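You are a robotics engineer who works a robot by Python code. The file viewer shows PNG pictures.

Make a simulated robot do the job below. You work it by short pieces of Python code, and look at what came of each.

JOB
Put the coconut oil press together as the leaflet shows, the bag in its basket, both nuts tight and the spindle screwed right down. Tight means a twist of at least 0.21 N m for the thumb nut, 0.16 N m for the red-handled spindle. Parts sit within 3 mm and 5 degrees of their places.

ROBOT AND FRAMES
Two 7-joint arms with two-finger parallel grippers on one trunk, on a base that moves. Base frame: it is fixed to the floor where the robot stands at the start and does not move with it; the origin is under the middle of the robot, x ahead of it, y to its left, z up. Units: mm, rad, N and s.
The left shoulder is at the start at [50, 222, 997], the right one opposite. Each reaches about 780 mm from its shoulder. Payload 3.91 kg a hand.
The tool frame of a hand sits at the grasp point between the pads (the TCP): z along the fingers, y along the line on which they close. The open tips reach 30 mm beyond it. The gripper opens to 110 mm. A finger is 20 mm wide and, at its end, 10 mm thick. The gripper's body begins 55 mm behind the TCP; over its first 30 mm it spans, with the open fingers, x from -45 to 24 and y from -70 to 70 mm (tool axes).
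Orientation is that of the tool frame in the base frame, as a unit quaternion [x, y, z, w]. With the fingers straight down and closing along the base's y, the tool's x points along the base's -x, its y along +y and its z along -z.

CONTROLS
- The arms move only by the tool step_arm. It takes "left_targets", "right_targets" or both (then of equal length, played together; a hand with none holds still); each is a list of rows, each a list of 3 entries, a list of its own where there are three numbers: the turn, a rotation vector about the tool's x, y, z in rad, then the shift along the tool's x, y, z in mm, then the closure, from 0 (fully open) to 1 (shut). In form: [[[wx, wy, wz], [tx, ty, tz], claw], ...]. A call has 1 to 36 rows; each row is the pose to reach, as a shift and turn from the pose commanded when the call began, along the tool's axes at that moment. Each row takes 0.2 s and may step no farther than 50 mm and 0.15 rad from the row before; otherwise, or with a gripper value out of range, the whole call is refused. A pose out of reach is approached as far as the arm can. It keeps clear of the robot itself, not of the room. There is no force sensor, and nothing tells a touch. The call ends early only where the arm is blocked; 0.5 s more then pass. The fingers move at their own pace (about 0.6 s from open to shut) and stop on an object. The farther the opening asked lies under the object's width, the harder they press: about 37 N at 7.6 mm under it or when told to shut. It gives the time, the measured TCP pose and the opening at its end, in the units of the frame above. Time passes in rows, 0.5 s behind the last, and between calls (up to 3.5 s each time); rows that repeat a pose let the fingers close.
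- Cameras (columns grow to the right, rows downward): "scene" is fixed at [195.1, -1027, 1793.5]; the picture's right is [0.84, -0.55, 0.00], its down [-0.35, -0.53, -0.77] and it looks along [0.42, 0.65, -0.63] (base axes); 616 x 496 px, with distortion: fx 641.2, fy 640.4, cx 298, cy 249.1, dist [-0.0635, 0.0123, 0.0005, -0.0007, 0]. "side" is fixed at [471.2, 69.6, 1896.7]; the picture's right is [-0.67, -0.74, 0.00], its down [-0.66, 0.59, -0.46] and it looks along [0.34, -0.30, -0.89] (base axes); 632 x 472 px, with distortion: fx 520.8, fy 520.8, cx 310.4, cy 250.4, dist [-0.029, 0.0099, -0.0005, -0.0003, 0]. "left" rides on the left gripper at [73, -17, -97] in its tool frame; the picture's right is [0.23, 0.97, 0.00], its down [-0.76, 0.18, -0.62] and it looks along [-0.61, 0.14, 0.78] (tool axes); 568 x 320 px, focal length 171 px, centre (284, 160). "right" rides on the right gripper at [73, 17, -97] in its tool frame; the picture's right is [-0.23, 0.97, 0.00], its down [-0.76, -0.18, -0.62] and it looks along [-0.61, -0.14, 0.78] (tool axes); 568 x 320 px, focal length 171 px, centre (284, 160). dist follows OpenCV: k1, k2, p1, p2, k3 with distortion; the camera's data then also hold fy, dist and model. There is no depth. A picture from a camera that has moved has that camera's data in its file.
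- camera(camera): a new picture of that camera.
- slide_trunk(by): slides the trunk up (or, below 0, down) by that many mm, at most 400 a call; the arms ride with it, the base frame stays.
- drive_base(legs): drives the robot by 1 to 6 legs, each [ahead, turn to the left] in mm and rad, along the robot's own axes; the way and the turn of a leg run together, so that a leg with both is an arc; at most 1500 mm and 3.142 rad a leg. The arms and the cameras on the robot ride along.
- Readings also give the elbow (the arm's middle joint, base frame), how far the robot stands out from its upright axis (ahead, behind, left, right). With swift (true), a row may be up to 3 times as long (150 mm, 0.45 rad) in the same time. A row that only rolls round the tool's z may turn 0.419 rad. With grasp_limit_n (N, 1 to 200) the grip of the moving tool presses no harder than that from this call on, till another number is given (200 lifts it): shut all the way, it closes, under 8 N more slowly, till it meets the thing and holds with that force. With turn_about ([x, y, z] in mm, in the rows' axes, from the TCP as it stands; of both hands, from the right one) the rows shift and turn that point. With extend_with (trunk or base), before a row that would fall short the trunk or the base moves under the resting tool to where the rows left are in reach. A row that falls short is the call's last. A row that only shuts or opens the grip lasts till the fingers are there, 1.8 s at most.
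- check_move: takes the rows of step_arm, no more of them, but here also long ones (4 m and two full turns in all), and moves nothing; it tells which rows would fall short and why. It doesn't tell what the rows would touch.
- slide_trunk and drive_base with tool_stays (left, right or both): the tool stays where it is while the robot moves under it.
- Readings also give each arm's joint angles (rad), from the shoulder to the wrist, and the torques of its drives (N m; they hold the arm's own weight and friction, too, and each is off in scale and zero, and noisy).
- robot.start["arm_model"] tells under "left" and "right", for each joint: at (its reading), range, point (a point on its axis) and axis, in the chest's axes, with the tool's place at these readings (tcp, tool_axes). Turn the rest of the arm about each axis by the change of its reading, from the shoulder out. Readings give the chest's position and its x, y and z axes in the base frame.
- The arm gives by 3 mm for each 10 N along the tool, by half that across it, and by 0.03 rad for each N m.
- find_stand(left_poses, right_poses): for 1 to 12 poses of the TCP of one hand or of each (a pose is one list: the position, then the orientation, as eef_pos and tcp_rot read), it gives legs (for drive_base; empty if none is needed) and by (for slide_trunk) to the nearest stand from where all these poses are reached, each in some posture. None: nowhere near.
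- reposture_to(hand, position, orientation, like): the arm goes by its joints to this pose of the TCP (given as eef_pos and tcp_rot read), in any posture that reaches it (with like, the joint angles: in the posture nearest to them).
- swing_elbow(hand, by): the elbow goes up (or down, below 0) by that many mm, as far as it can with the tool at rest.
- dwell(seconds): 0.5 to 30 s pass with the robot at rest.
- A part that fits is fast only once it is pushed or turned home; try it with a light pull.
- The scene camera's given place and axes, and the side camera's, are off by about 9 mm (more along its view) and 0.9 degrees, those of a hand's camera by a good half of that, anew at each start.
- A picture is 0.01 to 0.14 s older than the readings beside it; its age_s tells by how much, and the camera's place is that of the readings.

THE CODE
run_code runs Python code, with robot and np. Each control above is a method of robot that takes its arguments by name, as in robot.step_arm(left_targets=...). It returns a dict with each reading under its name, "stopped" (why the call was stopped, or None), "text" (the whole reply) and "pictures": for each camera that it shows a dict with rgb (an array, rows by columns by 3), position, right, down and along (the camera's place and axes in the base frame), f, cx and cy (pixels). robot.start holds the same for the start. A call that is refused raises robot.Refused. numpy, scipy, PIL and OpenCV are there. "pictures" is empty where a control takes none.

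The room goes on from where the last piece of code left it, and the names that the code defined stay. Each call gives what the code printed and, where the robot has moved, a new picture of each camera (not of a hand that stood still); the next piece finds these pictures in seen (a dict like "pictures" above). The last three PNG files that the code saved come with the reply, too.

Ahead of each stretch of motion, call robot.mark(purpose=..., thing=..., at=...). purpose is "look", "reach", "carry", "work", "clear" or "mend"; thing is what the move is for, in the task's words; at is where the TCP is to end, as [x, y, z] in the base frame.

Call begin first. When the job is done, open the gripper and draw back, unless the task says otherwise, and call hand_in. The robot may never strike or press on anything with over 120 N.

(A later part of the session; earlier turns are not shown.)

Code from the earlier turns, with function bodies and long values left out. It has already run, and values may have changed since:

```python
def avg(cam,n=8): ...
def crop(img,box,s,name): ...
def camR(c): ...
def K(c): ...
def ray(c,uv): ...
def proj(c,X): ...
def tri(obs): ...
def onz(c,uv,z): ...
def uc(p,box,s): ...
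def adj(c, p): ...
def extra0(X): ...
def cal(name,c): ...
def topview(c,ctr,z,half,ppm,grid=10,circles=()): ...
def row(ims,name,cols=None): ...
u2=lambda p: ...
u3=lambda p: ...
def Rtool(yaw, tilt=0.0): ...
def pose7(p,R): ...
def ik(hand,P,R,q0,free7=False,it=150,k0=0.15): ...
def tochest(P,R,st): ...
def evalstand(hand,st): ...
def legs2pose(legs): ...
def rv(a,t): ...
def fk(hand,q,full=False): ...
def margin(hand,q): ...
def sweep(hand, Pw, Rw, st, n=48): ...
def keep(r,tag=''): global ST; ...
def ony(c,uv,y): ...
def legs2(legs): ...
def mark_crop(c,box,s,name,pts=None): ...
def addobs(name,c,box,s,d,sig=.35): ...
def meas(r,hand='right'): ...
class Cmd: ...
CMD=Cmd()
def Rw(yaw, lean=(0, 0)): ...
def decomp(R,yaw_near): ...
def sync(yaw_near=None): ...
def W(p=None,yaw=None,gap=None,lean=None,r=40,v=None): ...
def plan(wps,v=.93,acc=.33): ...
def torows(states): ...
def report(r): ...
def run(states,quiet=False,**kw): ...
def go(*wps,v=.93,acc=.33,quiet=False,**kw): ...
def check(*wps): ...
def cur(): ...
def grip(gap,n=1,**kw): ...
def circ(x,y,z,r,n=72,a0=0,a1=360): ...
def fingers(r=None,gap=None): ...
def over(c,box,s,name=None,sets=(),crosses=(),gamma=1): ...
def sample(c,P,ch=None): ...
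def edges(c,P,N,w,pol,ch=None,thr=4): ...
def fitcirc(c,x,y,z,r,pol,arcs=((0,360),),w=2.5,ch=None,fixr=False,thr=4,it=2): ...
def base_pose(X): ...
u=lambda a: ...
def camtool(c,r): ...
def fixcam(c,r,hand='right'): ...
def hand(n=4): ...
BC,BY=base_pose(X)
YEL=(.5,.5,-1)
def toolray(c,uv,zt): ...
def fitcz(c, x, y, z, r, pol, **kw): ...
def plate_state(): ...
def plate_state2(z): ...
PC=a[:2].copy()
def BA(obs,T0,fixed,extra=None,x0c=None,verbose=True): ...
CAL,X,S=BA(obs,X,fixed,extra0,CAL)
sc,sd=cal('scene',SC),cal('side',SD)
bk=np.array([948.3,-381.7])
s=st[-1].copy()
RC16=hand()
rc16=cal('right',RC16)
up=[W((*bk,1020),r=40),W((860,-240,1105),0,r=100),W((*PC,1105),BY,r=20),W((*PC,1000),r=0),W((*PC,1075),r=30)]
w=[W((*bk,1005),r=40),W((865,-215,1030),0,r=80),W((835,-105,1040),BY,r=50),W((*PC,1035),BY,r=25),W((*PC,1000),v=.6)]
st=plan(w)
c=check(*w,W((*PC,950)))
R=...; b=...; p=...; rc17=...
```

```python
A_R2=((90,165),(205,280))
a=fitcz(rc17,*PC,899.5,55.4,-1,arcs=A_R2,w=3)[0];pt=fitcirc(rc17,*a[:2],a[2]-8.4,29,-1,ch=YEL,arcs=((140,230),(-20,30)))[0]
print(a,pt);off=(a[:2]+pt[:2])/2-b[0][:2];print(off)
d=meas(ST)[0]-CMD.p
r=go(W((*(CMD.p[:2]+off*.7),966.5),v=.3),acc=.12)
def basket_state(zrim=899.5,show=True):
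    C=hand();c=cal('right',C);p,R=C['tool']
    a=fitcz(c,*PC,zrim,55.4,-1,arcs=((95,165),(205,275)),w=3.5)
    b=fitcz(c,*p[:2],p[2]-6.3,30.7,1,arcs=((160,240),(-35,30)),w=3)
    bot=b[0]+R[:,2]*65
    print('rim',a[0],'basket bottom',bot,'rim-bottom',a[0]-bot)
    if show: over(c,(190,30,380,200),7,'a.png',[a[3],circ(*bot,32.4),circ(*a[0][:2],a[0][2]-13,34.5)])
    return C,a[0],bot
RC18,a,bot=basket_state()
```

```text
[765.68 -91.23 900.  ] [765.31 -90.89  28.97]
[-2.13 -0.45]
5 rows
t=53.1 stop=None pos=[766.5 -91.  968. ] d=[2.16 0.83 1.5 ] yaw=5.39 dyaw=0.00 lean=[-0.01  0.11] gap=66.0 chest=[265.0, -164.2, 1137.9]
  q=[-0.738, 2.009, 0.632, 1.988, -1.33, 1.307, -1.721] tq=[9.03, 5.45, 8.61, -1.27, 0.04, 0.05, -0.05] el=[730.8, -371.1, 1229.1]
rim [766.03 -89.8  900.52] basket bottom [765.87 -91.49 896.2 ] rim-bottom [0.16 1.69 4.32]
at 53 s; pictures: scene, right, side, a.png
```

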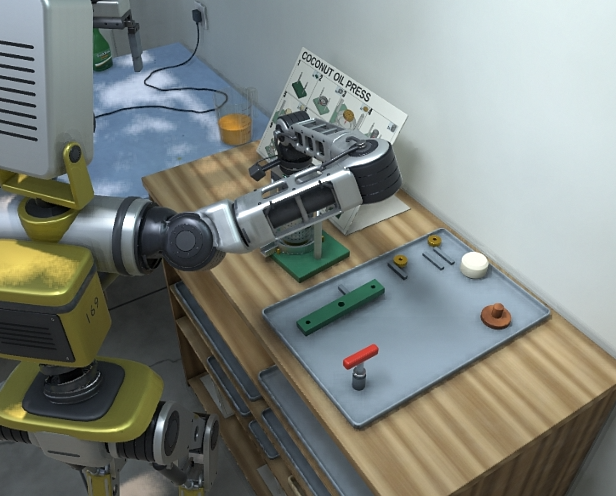

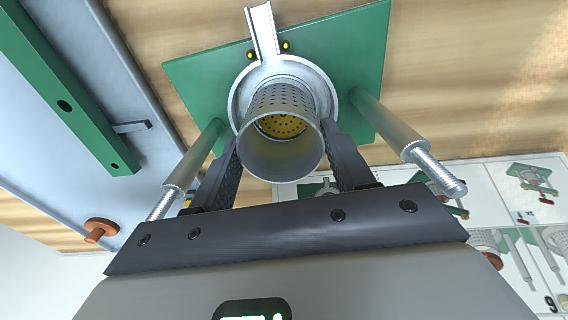

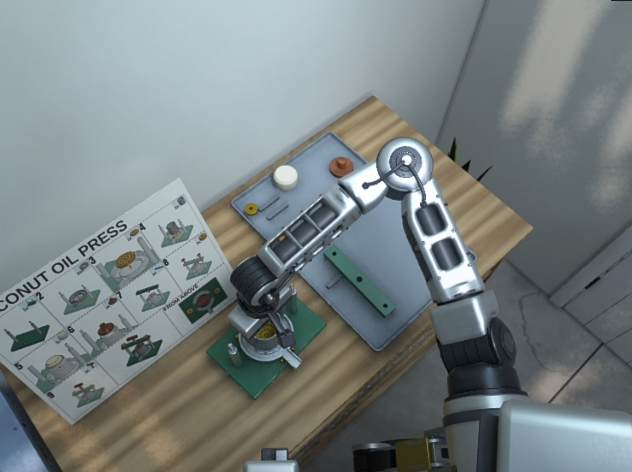

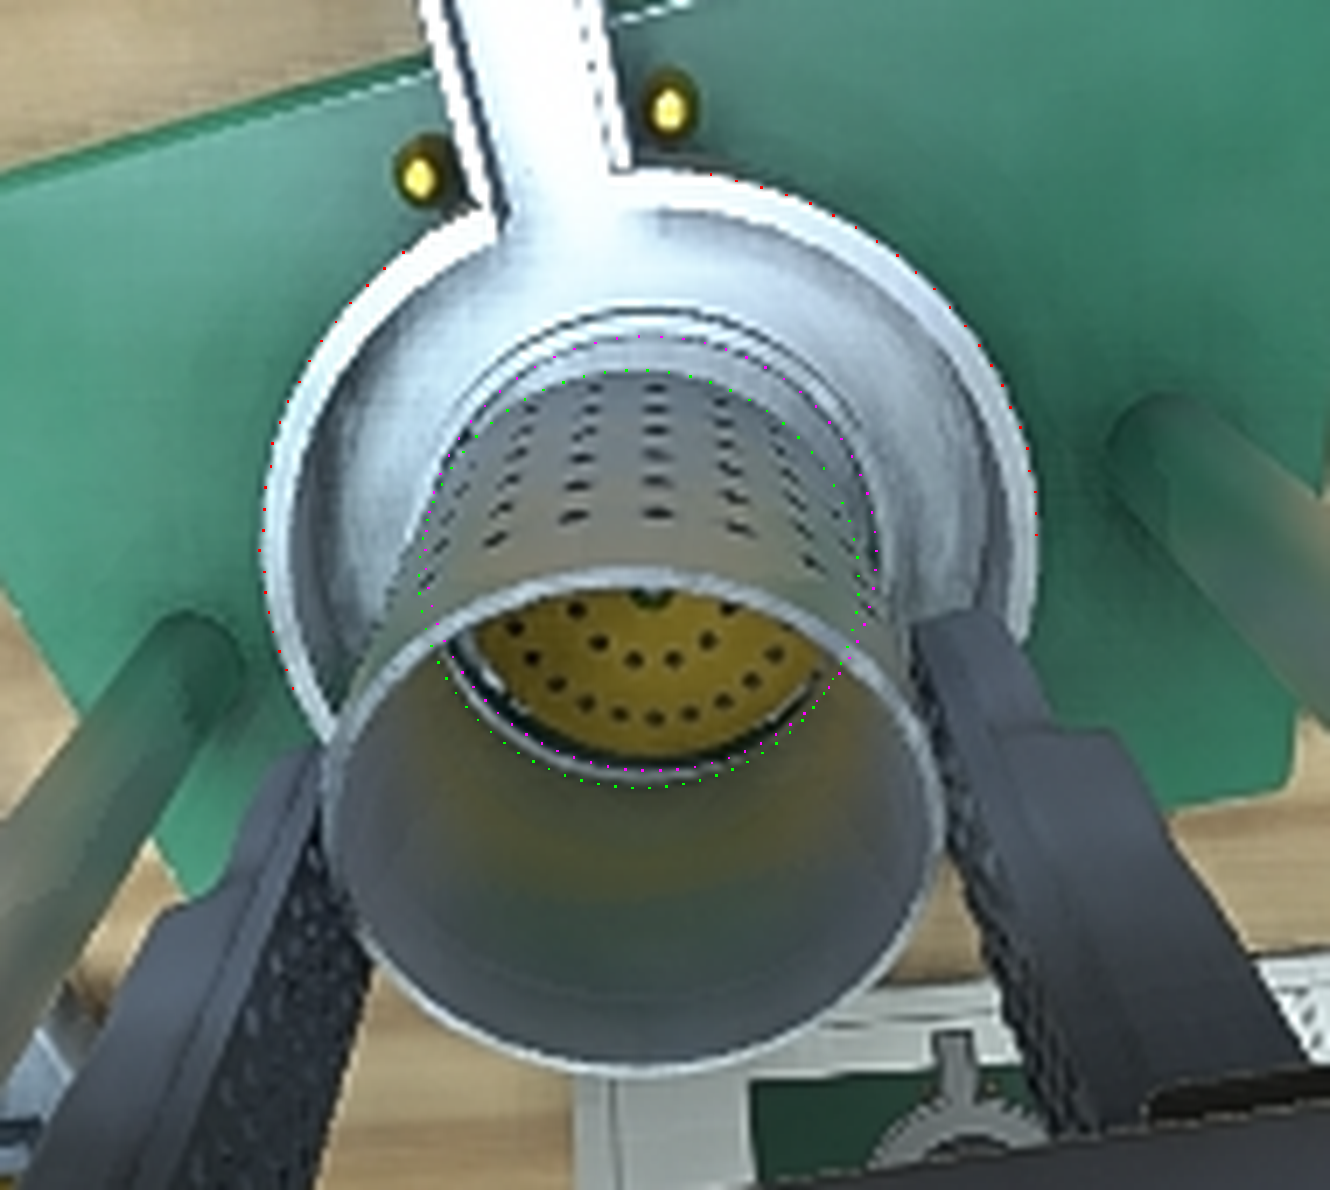

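```python
tp=CMD.p[:2]+[0,1.5];z=CMD.p[2]
r=go(W((*tp,z-1.5),r=0,v=.06),W((*tp,z-12.5),v=.08),acc=.1)
RC19,a,bot=basket_state()
```

```text
4 rows
t=54.2 stop=None pos=[765.2 -91.  954.4] d=[ 0.86 -0.67  0.4 ] yaw=5.39 dyaw=0.00 lean=[0. 0.] gap=66.0 chest=[264.8, -164.3, 1137.9]
  q=[-0.766, 2.019, 0.62, 1.99, -1.347, 1.269, -1.71] tq=[8.78, 4.57, 7.65, -0.79, -0.08, -0.04, 0.06] el=[733.0, -366.2, 1228.0]
rim [765.37 -91.08 899.88] basket bottom [764.68 -90.98 883.23] rim-bottom [ 0.69 -0.11 16.65]
at 54 s; pictures: scene, right, side, a.png
```

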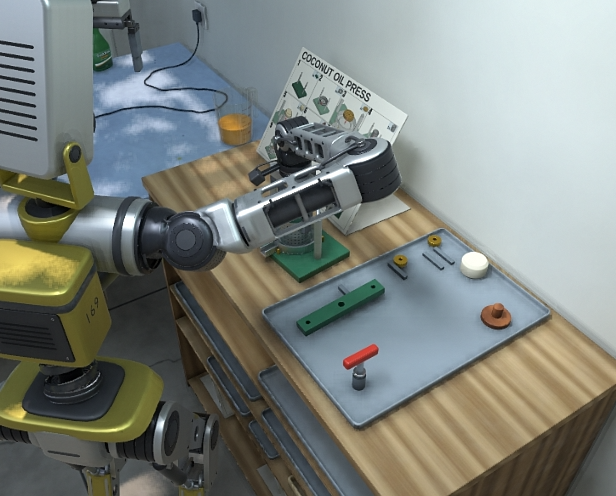

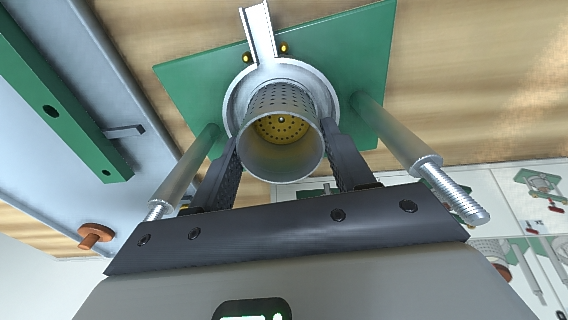

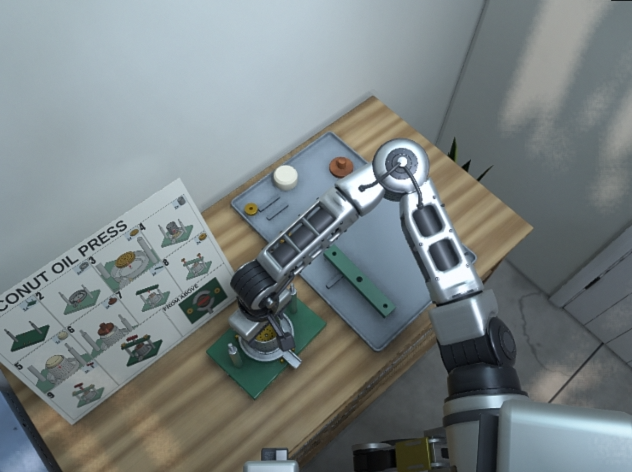

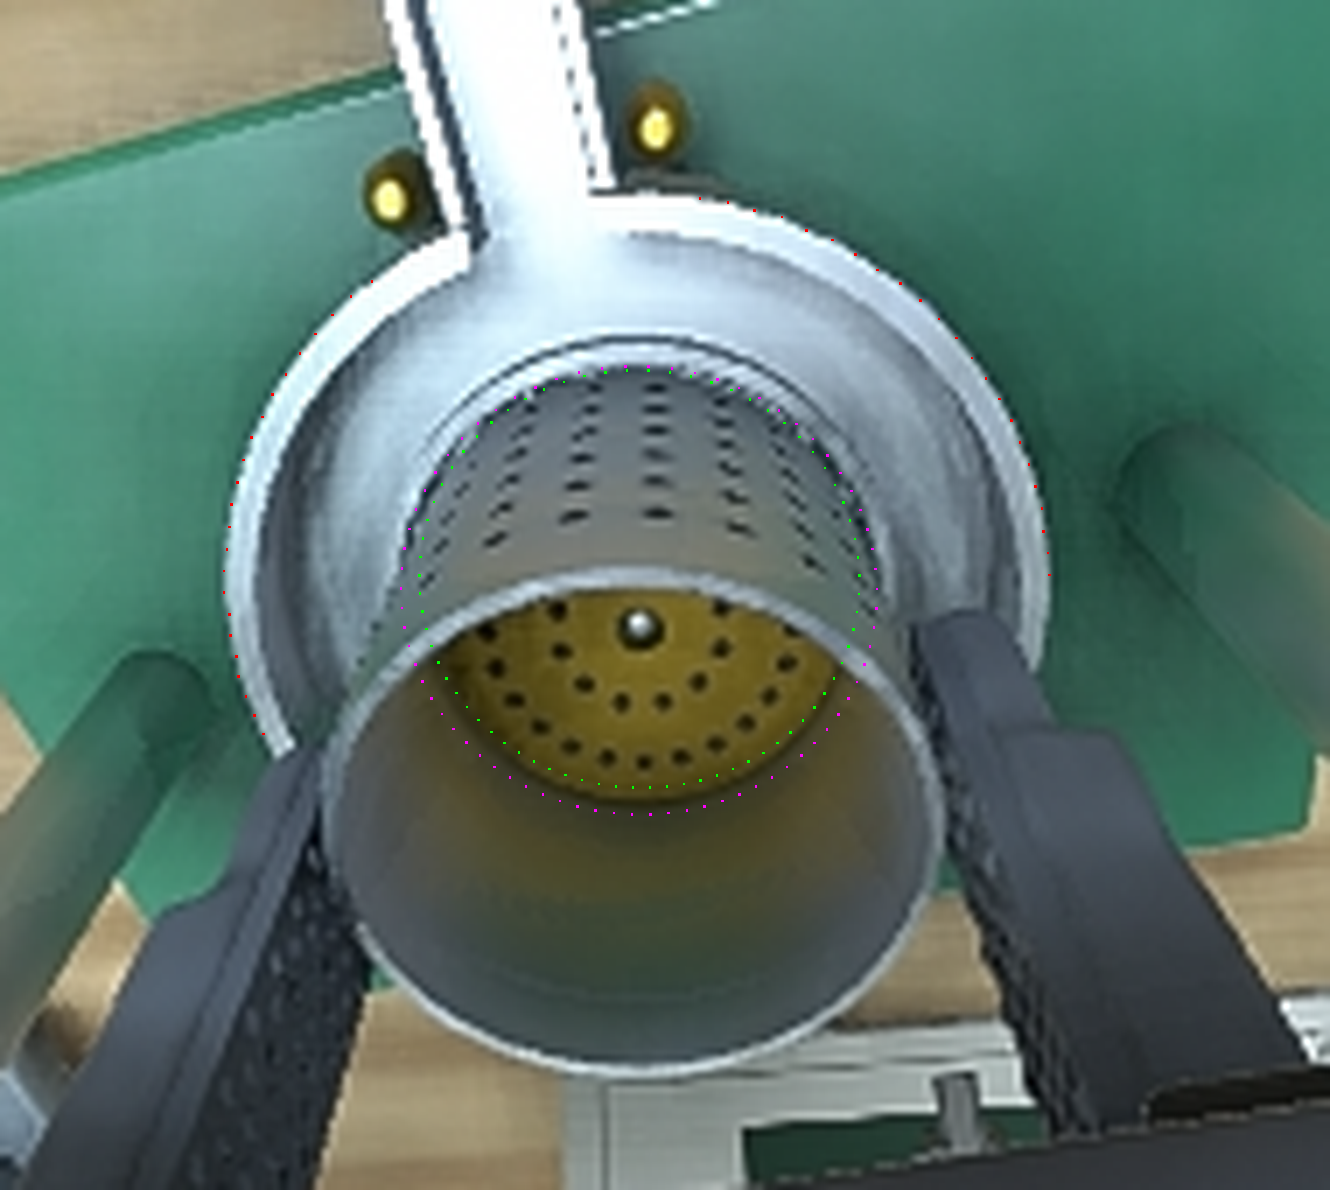

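```python
robot.mark(purpose='clear',thing='basket',at=[*PC.tolist(),1060])
r=grip(78,quiet=True)
bg=X['bag'][:2]
w=[W((*CMD.p[:2],1062),r=35),W((900,-230,1050),-10,r=100),W((*bg,985),-22,74,r=30),W((*bg,960),v=.6)]
c=check(*w,W((*bg,915)))
if 'every row' in c['text']:
    robot.mark(purpose='reach',thing='bag',at=[*bg.tolist(),917])
    r=go(*w)
    RC20=hand();rc20=cal('right',RC20)
    over(rc20,(190,30,440,200),6,'a.png',[circ(*X['bag'],23),circ(*bg,893,28),circ(*bg,864,28)],[X['nut2']])
```

```text
15 rows: every row is in reach
14 rows
t=58.2 stop=None pos=[1033.4 -373.4  961.7] d=[ 2.18 -0.55  1.7 ] yaw=-21.79 dyaw=0.21 lean=[0.25 0.07] gap=74.3 chest=[265.2, -164.3, 1136.3]
  q=[-1.127, 1.946, 0.585, 0.49, -0.984, 1.459, -2.73] tq=[7.35, 6.05, 3.69, -2.32, 0.04, 0.12, 0.0] el=[746.8, -365.9, 1174.7]
at 58 s; pictures: scene, right, side, a.png
```

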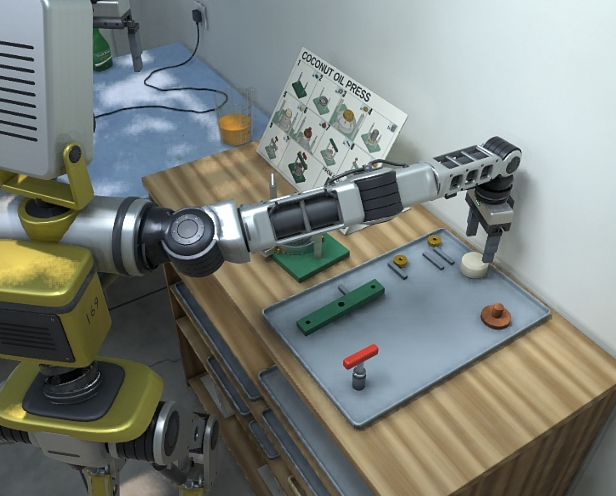

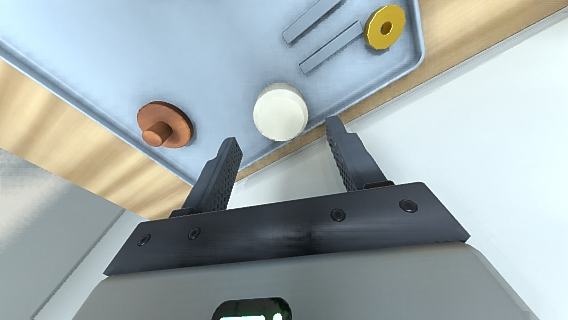

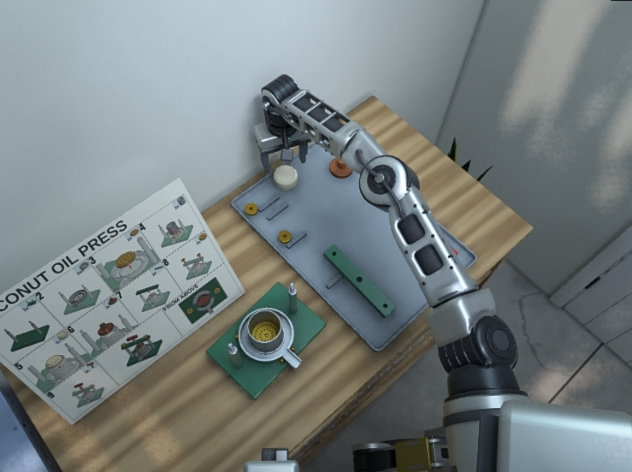

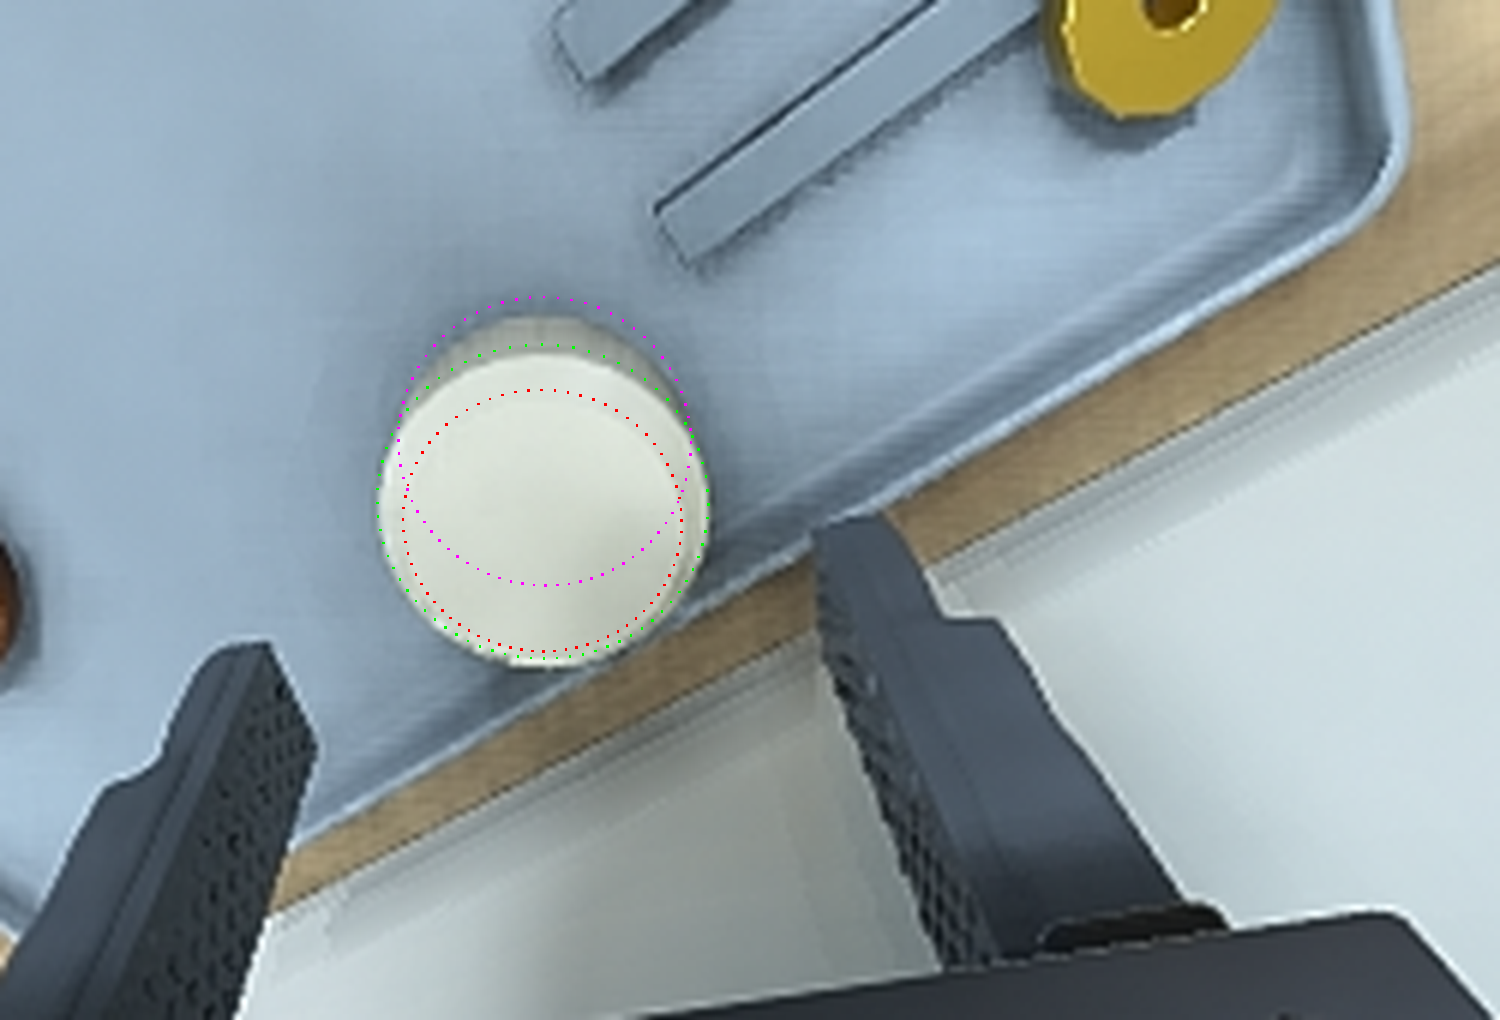

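```python
addobs('right',RC20,(0,0),1,dict(nut2=(385.6,28.3)),.6)
f=fitcirc(rc20,*bg,893,28,-1,w=3);print(f[:3],RC20['tool'][0],onz(rc20,(385.6,28.3),X['nut2'][2]),X['nut2'])
sets=[circ(*f[0][:2],898.6,23),circ(*f[0][:2],893,f[0][2]),circ(*f[0][:2],869,f[0][2])]
row([over(sc,(455,245,495,285),16,None,sets),over(sd,(266,158,306,198),16,None,sets),over(rc20,(240,72,320,152),8,None,sets)],'a.png')
```

```text
(array([1032.5 , -373.62,   28.08]), np.float64(0.08928670933356919), 120) [1033.39 -373.47  961.66] [1023.61 -259.66  878.06] [1022.69 -259.84  878.06]
at 58 s; pictures: a.png
```

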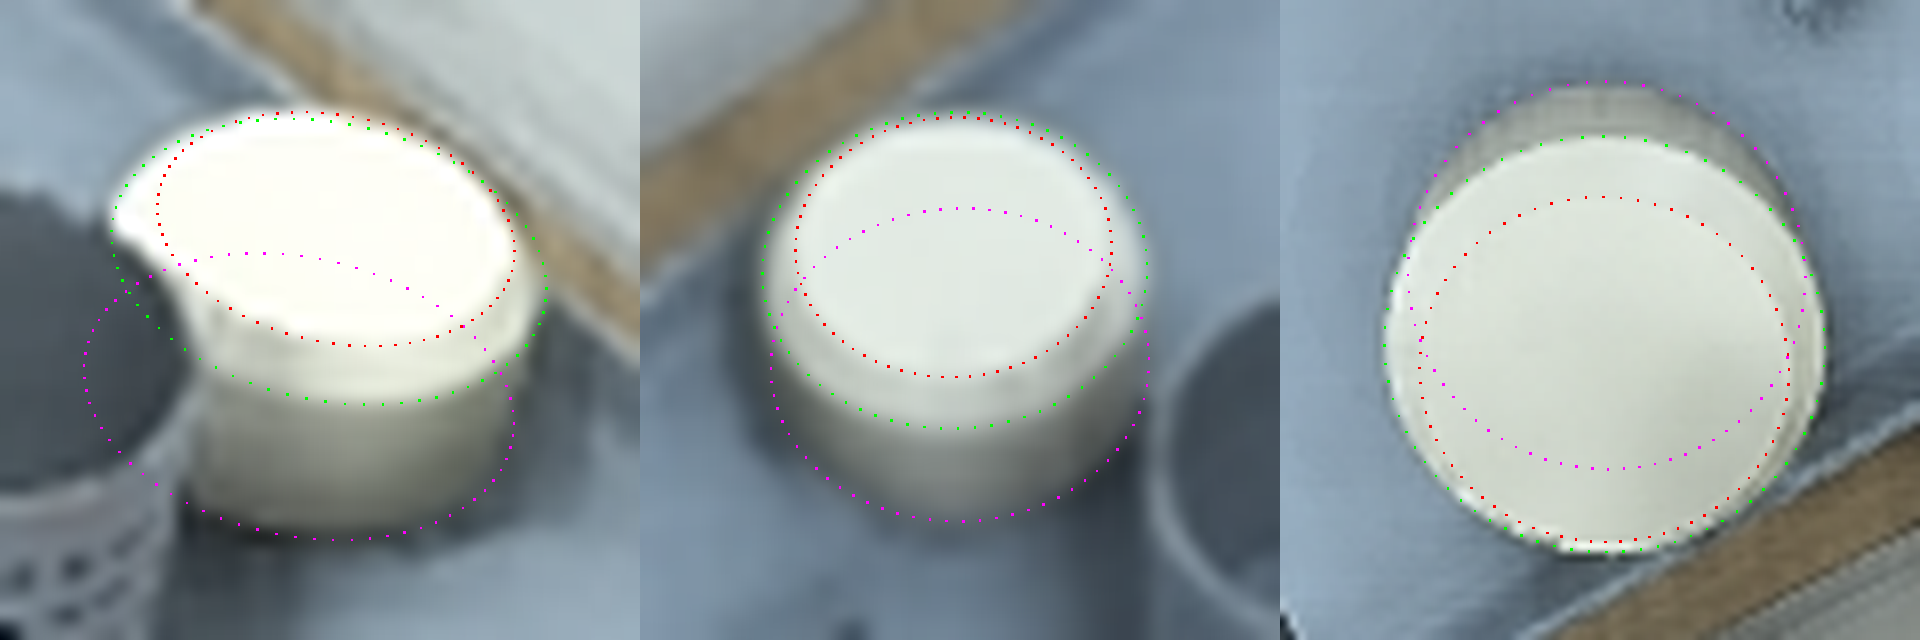

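```python
tp=np.array([1032.2,-373.6])-[1.3,-.3]
st=plan([W((*tp,914.3),gap=68,v=.4)]);s=st[-1].copy();s[6]=0
r=run(np.vstack([st,st[-1],s]),grasp_limit_n=14)
RC21=hand();rc21=cal('right',RC21);p,R=RC21['tool']
b=fitcz(rc21,*p[:2],893,28.05,-1,arcs=((110,205),(-65,15)),w=3);print(b[:3],R.T@(b[0]-p))
over(rc21,(200,70,370,200),6,'a.png',[b[3]])
```

```text
6 rows
t=61.4 stop=None pos=[1031.1 -372.3  914.4] d=[0.2 1.  0.1] yaw=-22.15 dyaw=-0.15 lean=[0.16 0.2 ] gap=55.1 chest=[264.7, -164.4, 1139.8]
  q=[-1.178, 2.049, 0.047, 0.524, -0.41, 1.265, -2.824] tq=[8.65, 4.67, 1.9, -3.55, 0.06, 0.1, -0.01] el=[752.3, -344.5, 1174.5]
(array([1032.42, -372.67,  894.7 ]), np.float64(0.09672785906949599), 57) [-1.34  0.02 19.89]
at 61 s; pictures: scene, right, side, a.png
```

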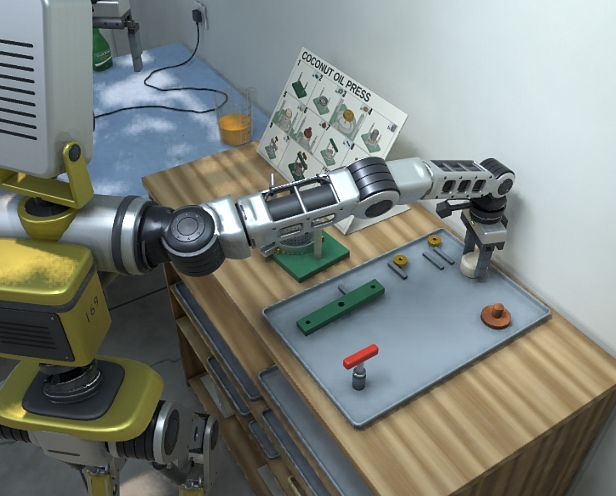

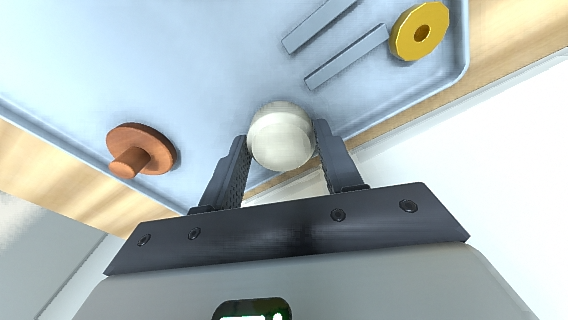

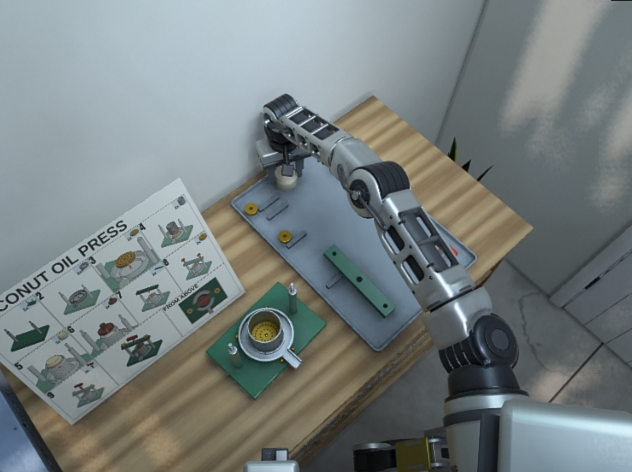

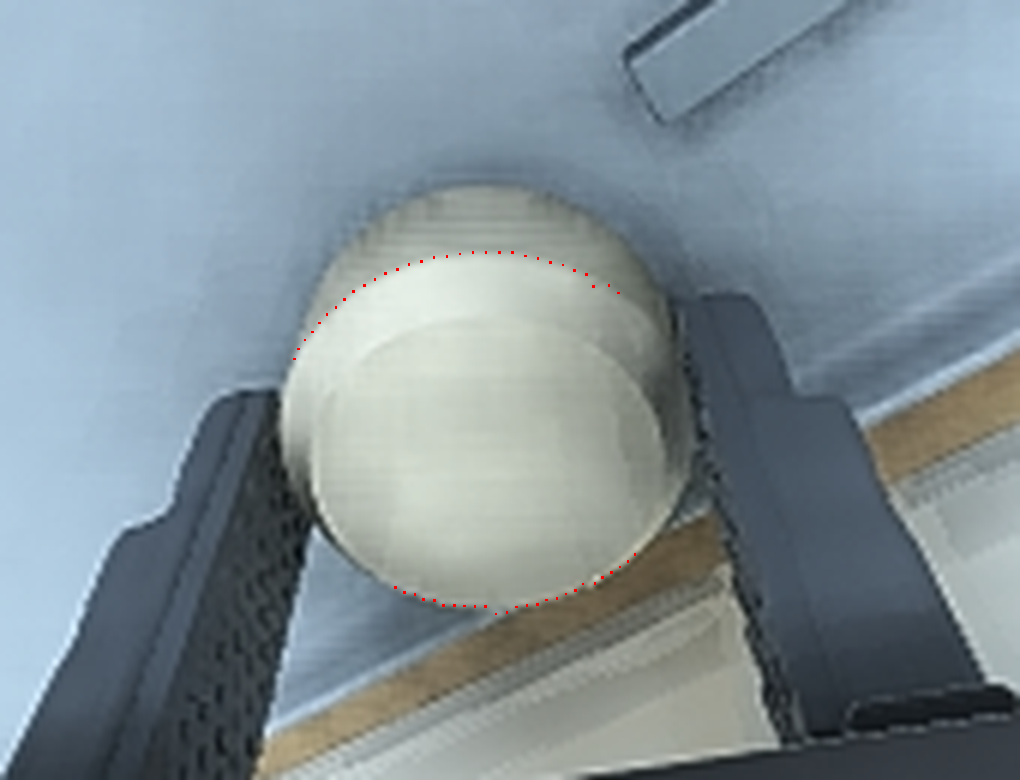

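```python
w=[W((*CMD.p[:2],965),r=35),W((880,-225,1025),-5,r=80),W((835,-105,1040),BY,r=50),W((*PC,1035),BY,r=20),W((*PC,1008),v=.3)]
c=check(*w,W((*PC,980)))
if 'every row' in c['text']:
    robot.mark(purpose='carry',thing='bag',at=[*PC.tolist(),980])
    r=go(*w,v=.8,acc=.22)
    RC22=hand();rc22=cal('right',RC22);p,R=RC22['tool']
    b=fitcirc(rc22,*p[:2],p[2]-21.4,28.05,-1,arcs=((135,235),),w=3,fixr=True);print(b[:3],p)
    over(rc22,(190,40,380,200),7,'a.png',[b[3],circ(*PC,948.2,30.7),circ(*PC,899.5,55.4)])
```

```text
15 rows: every row is in reach
16 rows
t=65.0 stop=None pos=[ 765.2  -92.2 1009.8] d=[-0.64 -0.69  1.8 ] yaw=5.16 dyaw=-0.22 lean=[0. 0.] gap=55.1 chest=[263.8, -164.3, 1138.2]
  q=[-0.382, 2.34, 0.194, 1.974, -0.965, 1.08, -1.902] tq=[8.56, 5.16, 6.19, -2.08, -0.08, 0.01, 0.07] el=[687.5, -337.0, 1329.8]
(array([767.29, -92.2 ,  28.05]), np.float64(0.06130960463815427), 33) [ 765.46  -92.19 1009.91]
at 65 s; pictures: scene, right, side, a.png
```

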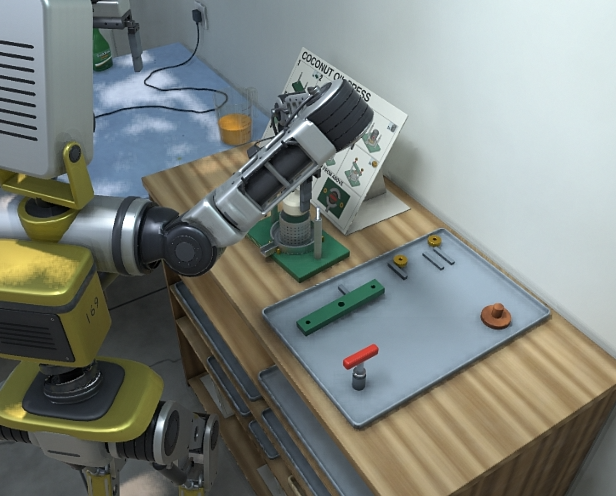

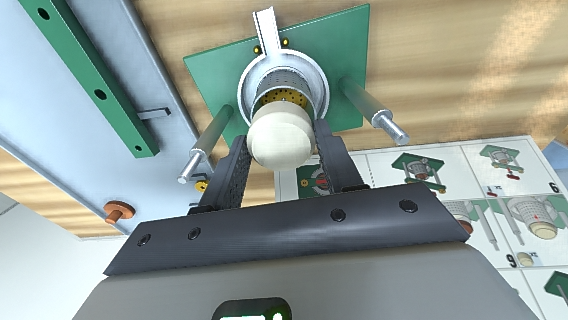

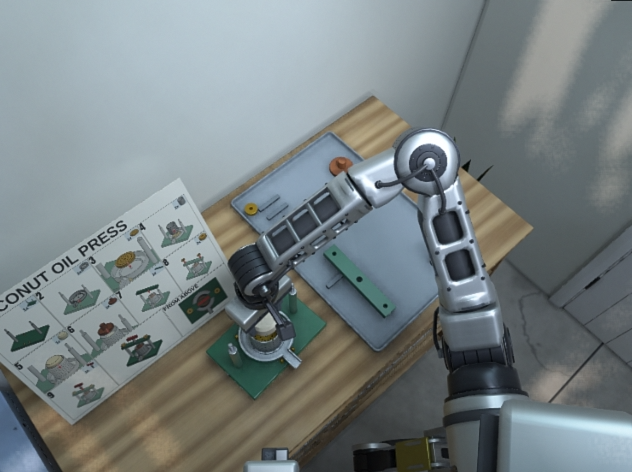

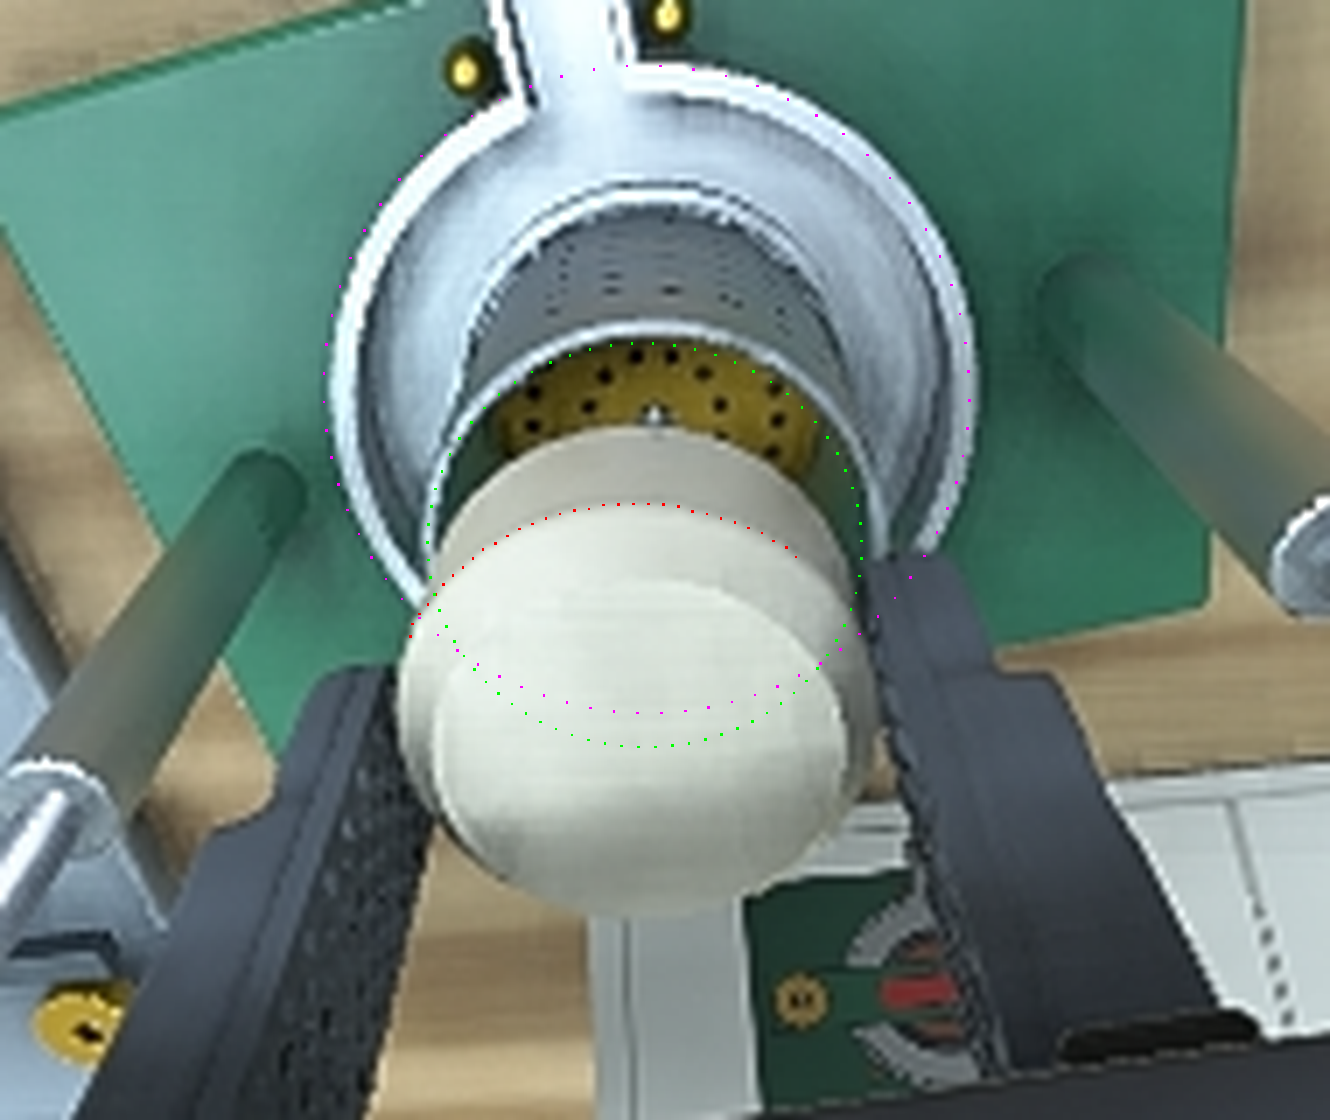

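```python
a=fitcz(rc22,*PC,948.2,30.7,1,arcs=((110,260),),w=2.5);a2=fitcz(rc22,*PC,899.5,55.4,-1,arcs=A_R2,w=3)[0];print(a[:3],a2)
off=(a[0][:2]+a2[:2])/2-(b[0][:2]+[-.3,0]);print(off)
dz=(p[2]-30.7)-(a2[2]+48.4)-1.5;print(dz)
tp=CMD.p[:2]+off*.85;z=CMD.p[2]
r=go(W((*tp,z-7),r=2,v=.15),W((*tp,z-dz),v=.18),acc=.1)
RC23=hand();rc23=cal('right',RC23);over(rc23,(190,40,380,200),7,'a.png')
```

```text
(array([764.39, -90.03, 949.75]), np.float64(0.08738121008556732), 50) [765.63 -90.24 899.8 ]
[-1.97  2.07]
29.51496411187486
5 rows
t=66.4 stop=None pos=[765.3 -88.9 978.9] d=[1.14 0.85 0.41] yaw=5.16 dyaw=-0.22 lean=[0. 0.] gap=55.1 chest=[263.8, -164.4, 1138.1]
  q=[-0.464, 2.344, 0.188, 1.988, -1.016, 0.995, -1.868] tq=[8.75, 5.02, 6.29, -2.07, -0.05, 0.04, 0.06] el=[695.3, -330.1, 1317.2]
at 66 s; pictures: scene, right, side, a.png
```

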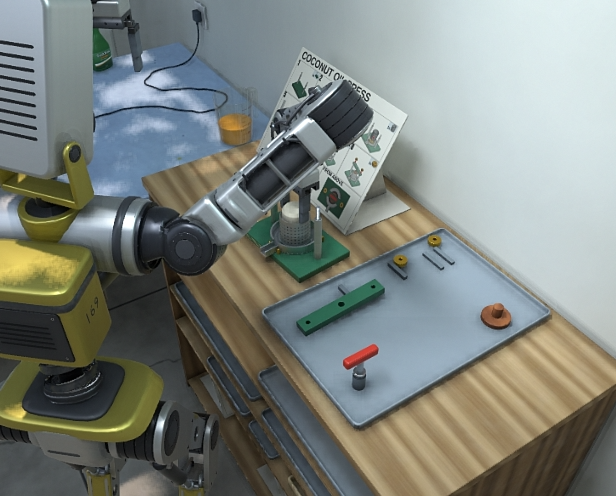

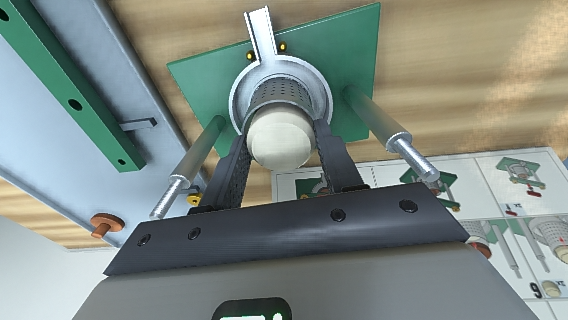

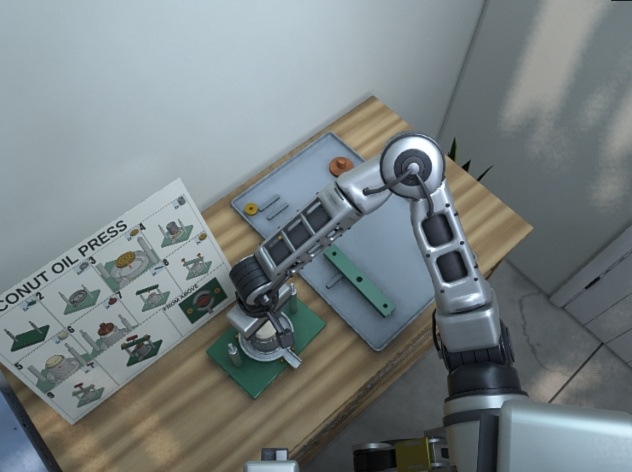

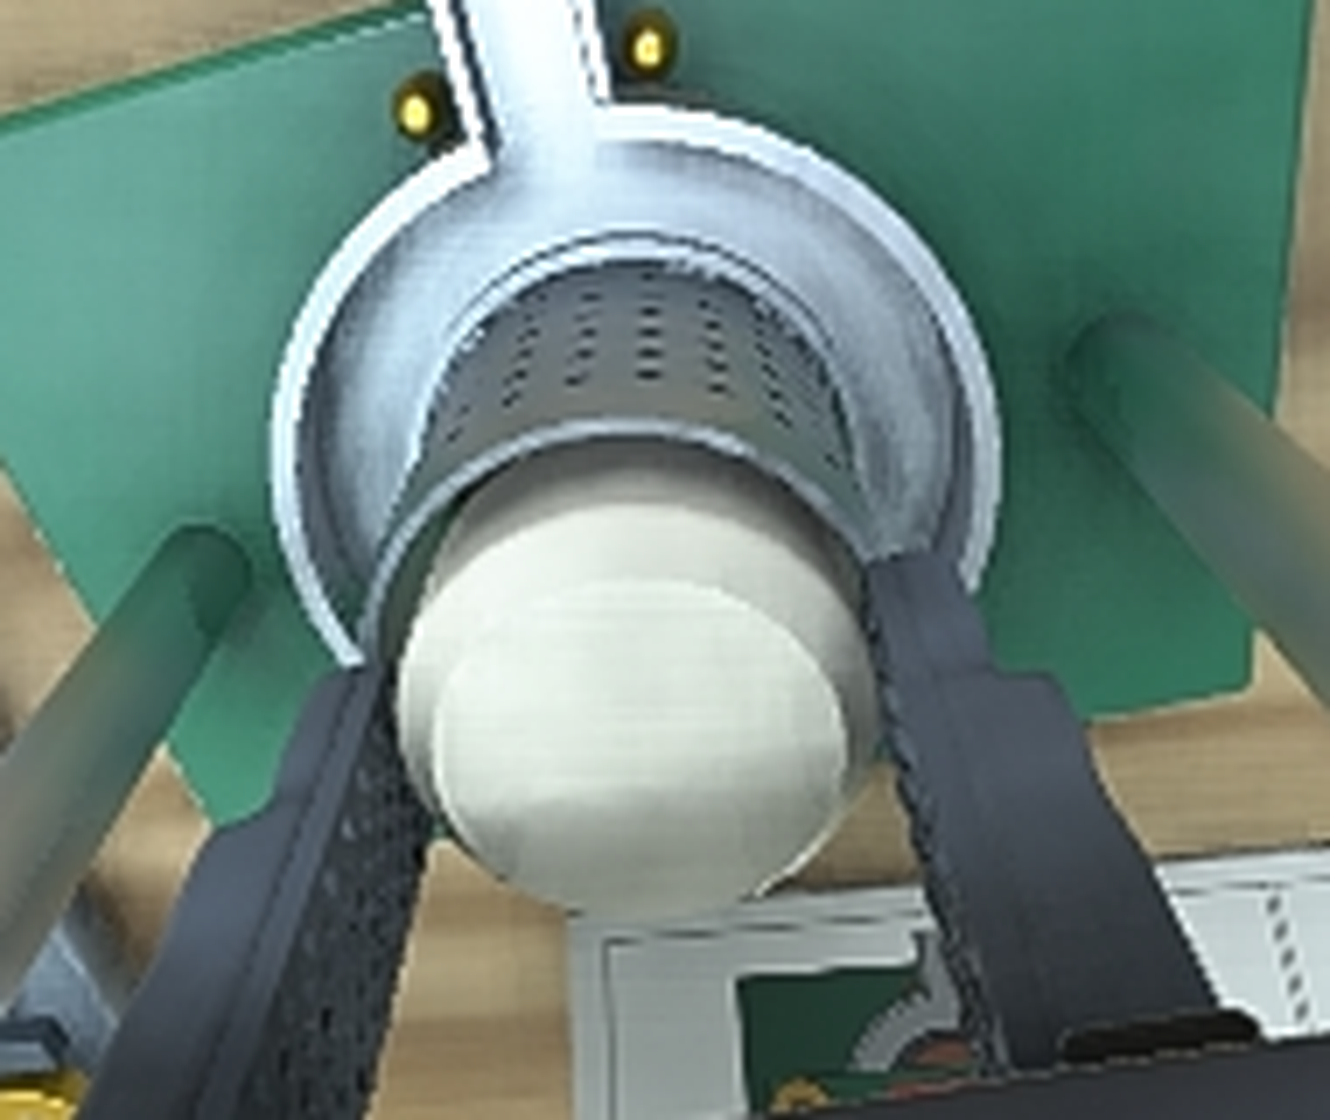

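```python
robot.mark(purpose='clear',thing='bag',at=[*PC.tolist(),1060])
r=grip(64)
RC24=hand();rc24=cal('right',RC24)
a2=fitcz(rc24,*PC,899.5,55.4,-1,arcs=A_R2,w=3)[0];print(a2)
zt=a2[2]-8.4+35
over(rc24,(190,40,380,200),7,'a.png',[circ(*a2[:2],zt,23.3),circ(*a2[:2],a2[2]+48.4,30.7)])
```

```text
1 rows
t=67.0 stop=None pos=[765.4 -88.9 978.9] d=[1.24 0.85 0.41] yaw=5.50 dyaw=0.12 lean=[-0.01  0.11] gap=63.8 chest=[263.8, -164.4, 1138.2]
  q=[-0.464, 2.342, 0.19, 1.988, -1.018, 0.995, -1.876] tq=[8.85, 4.73, 6.12, -1.95, 0.04, 0.08, 0.0] el=[696.1, -328.3, 1317.2]
[766.28 -90.22 900.31]
at 67 s; pictures: scene, right, side, a.png
```

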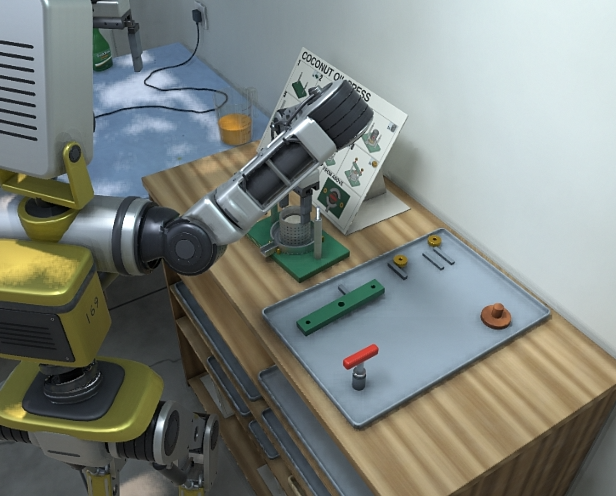

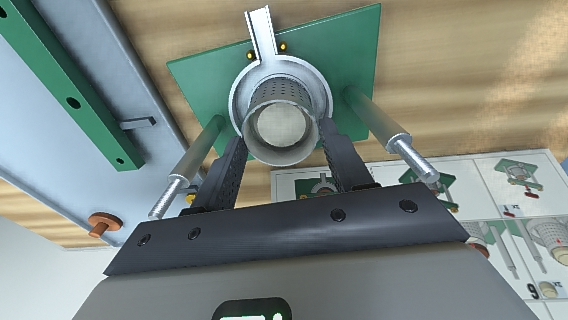

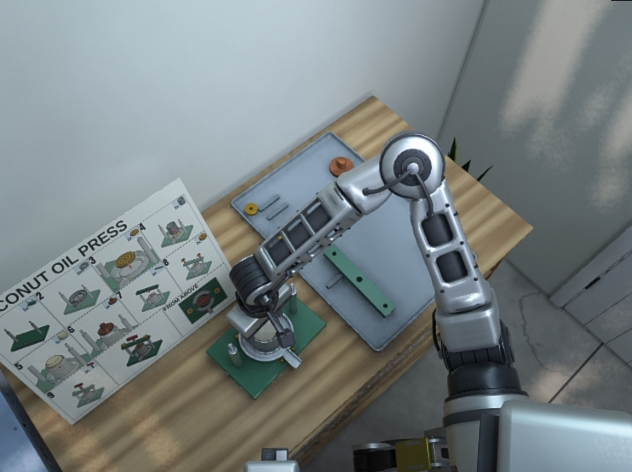

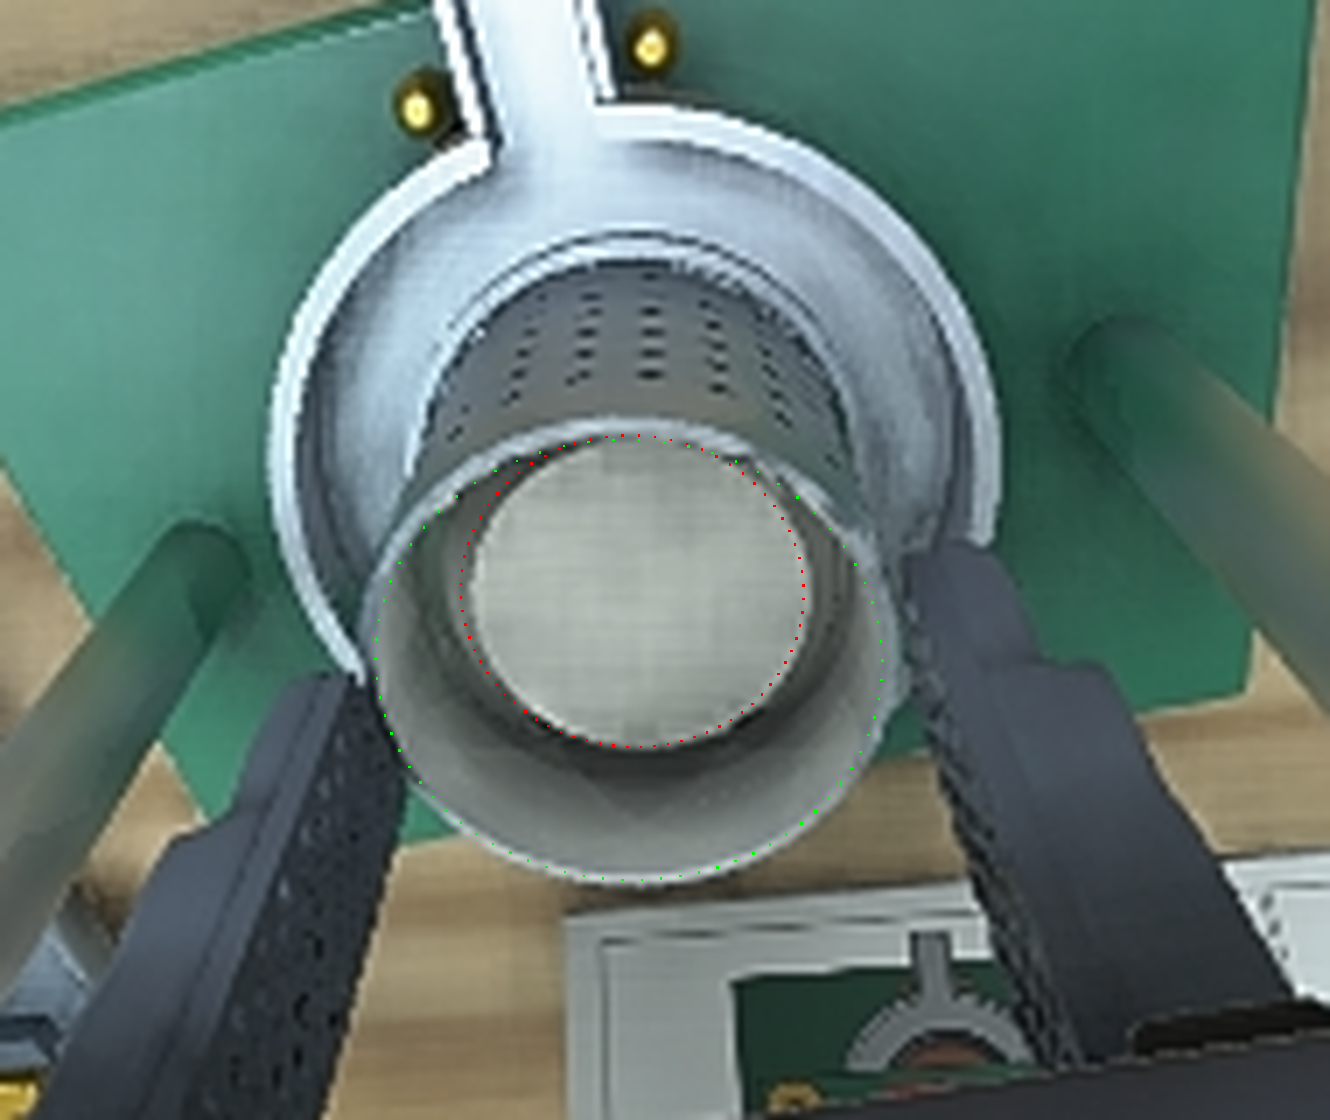

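```python
pg=X['plunger'][:2]
w=[W((*CMD.p[:2],1062),r=35),W((870,-260,1055),-8,r=100),W((*pg,975),-20,36,r=30),W((*pg,950),v=.6)]
c=check(*w,W((*pg,908)))
if 'every row' in c['text']:
    robot.mark(purpose='reach',thing='plunger of the press',at=[*pg.tolist(),909])
    r=go(*w)
    RC25=hand();rc25=cal('right',RC25)
    ORG=(1,0,-1)
    f=fitcirc(rc25,*pg,873,29,-1,ch=ORG,w=3,arcs=((60,260),));print(f[:3],RC25['tool'][0])
    over(rc25,(220,60,350,170),8,'a.png',[circ(*pg,897.4,9.7),circ(*pg,873,29),f[3]])
```

```text
16 rows: every row is in reach
15 rows
t=70.6 stop=None pos=[ 973.3 -499.4  950.6] d=[ 1.02 -2.49  0.6 ] yaw=-20.15 dyaw=-0.15 lean=[ 0.09 -0.13] gap=35.8 chest=[264.8, -164.0, 1136.5]
  q=[0.284, 1.751, -0.71, 0.789, -1.145, 1.405, -2.847] tq=[2.78, 13.23, 5.27, -1.49, 0.14, 0.02, 0.04] el=[690.3, -466.8, 1180.3]
(array([ 970.89, -497.96,   28.87]), np.float64(0.2241407945286369), 66) [ 973.18 -499.42  950.84]
at 71 s; pictures: scene, right, side, a.png
```

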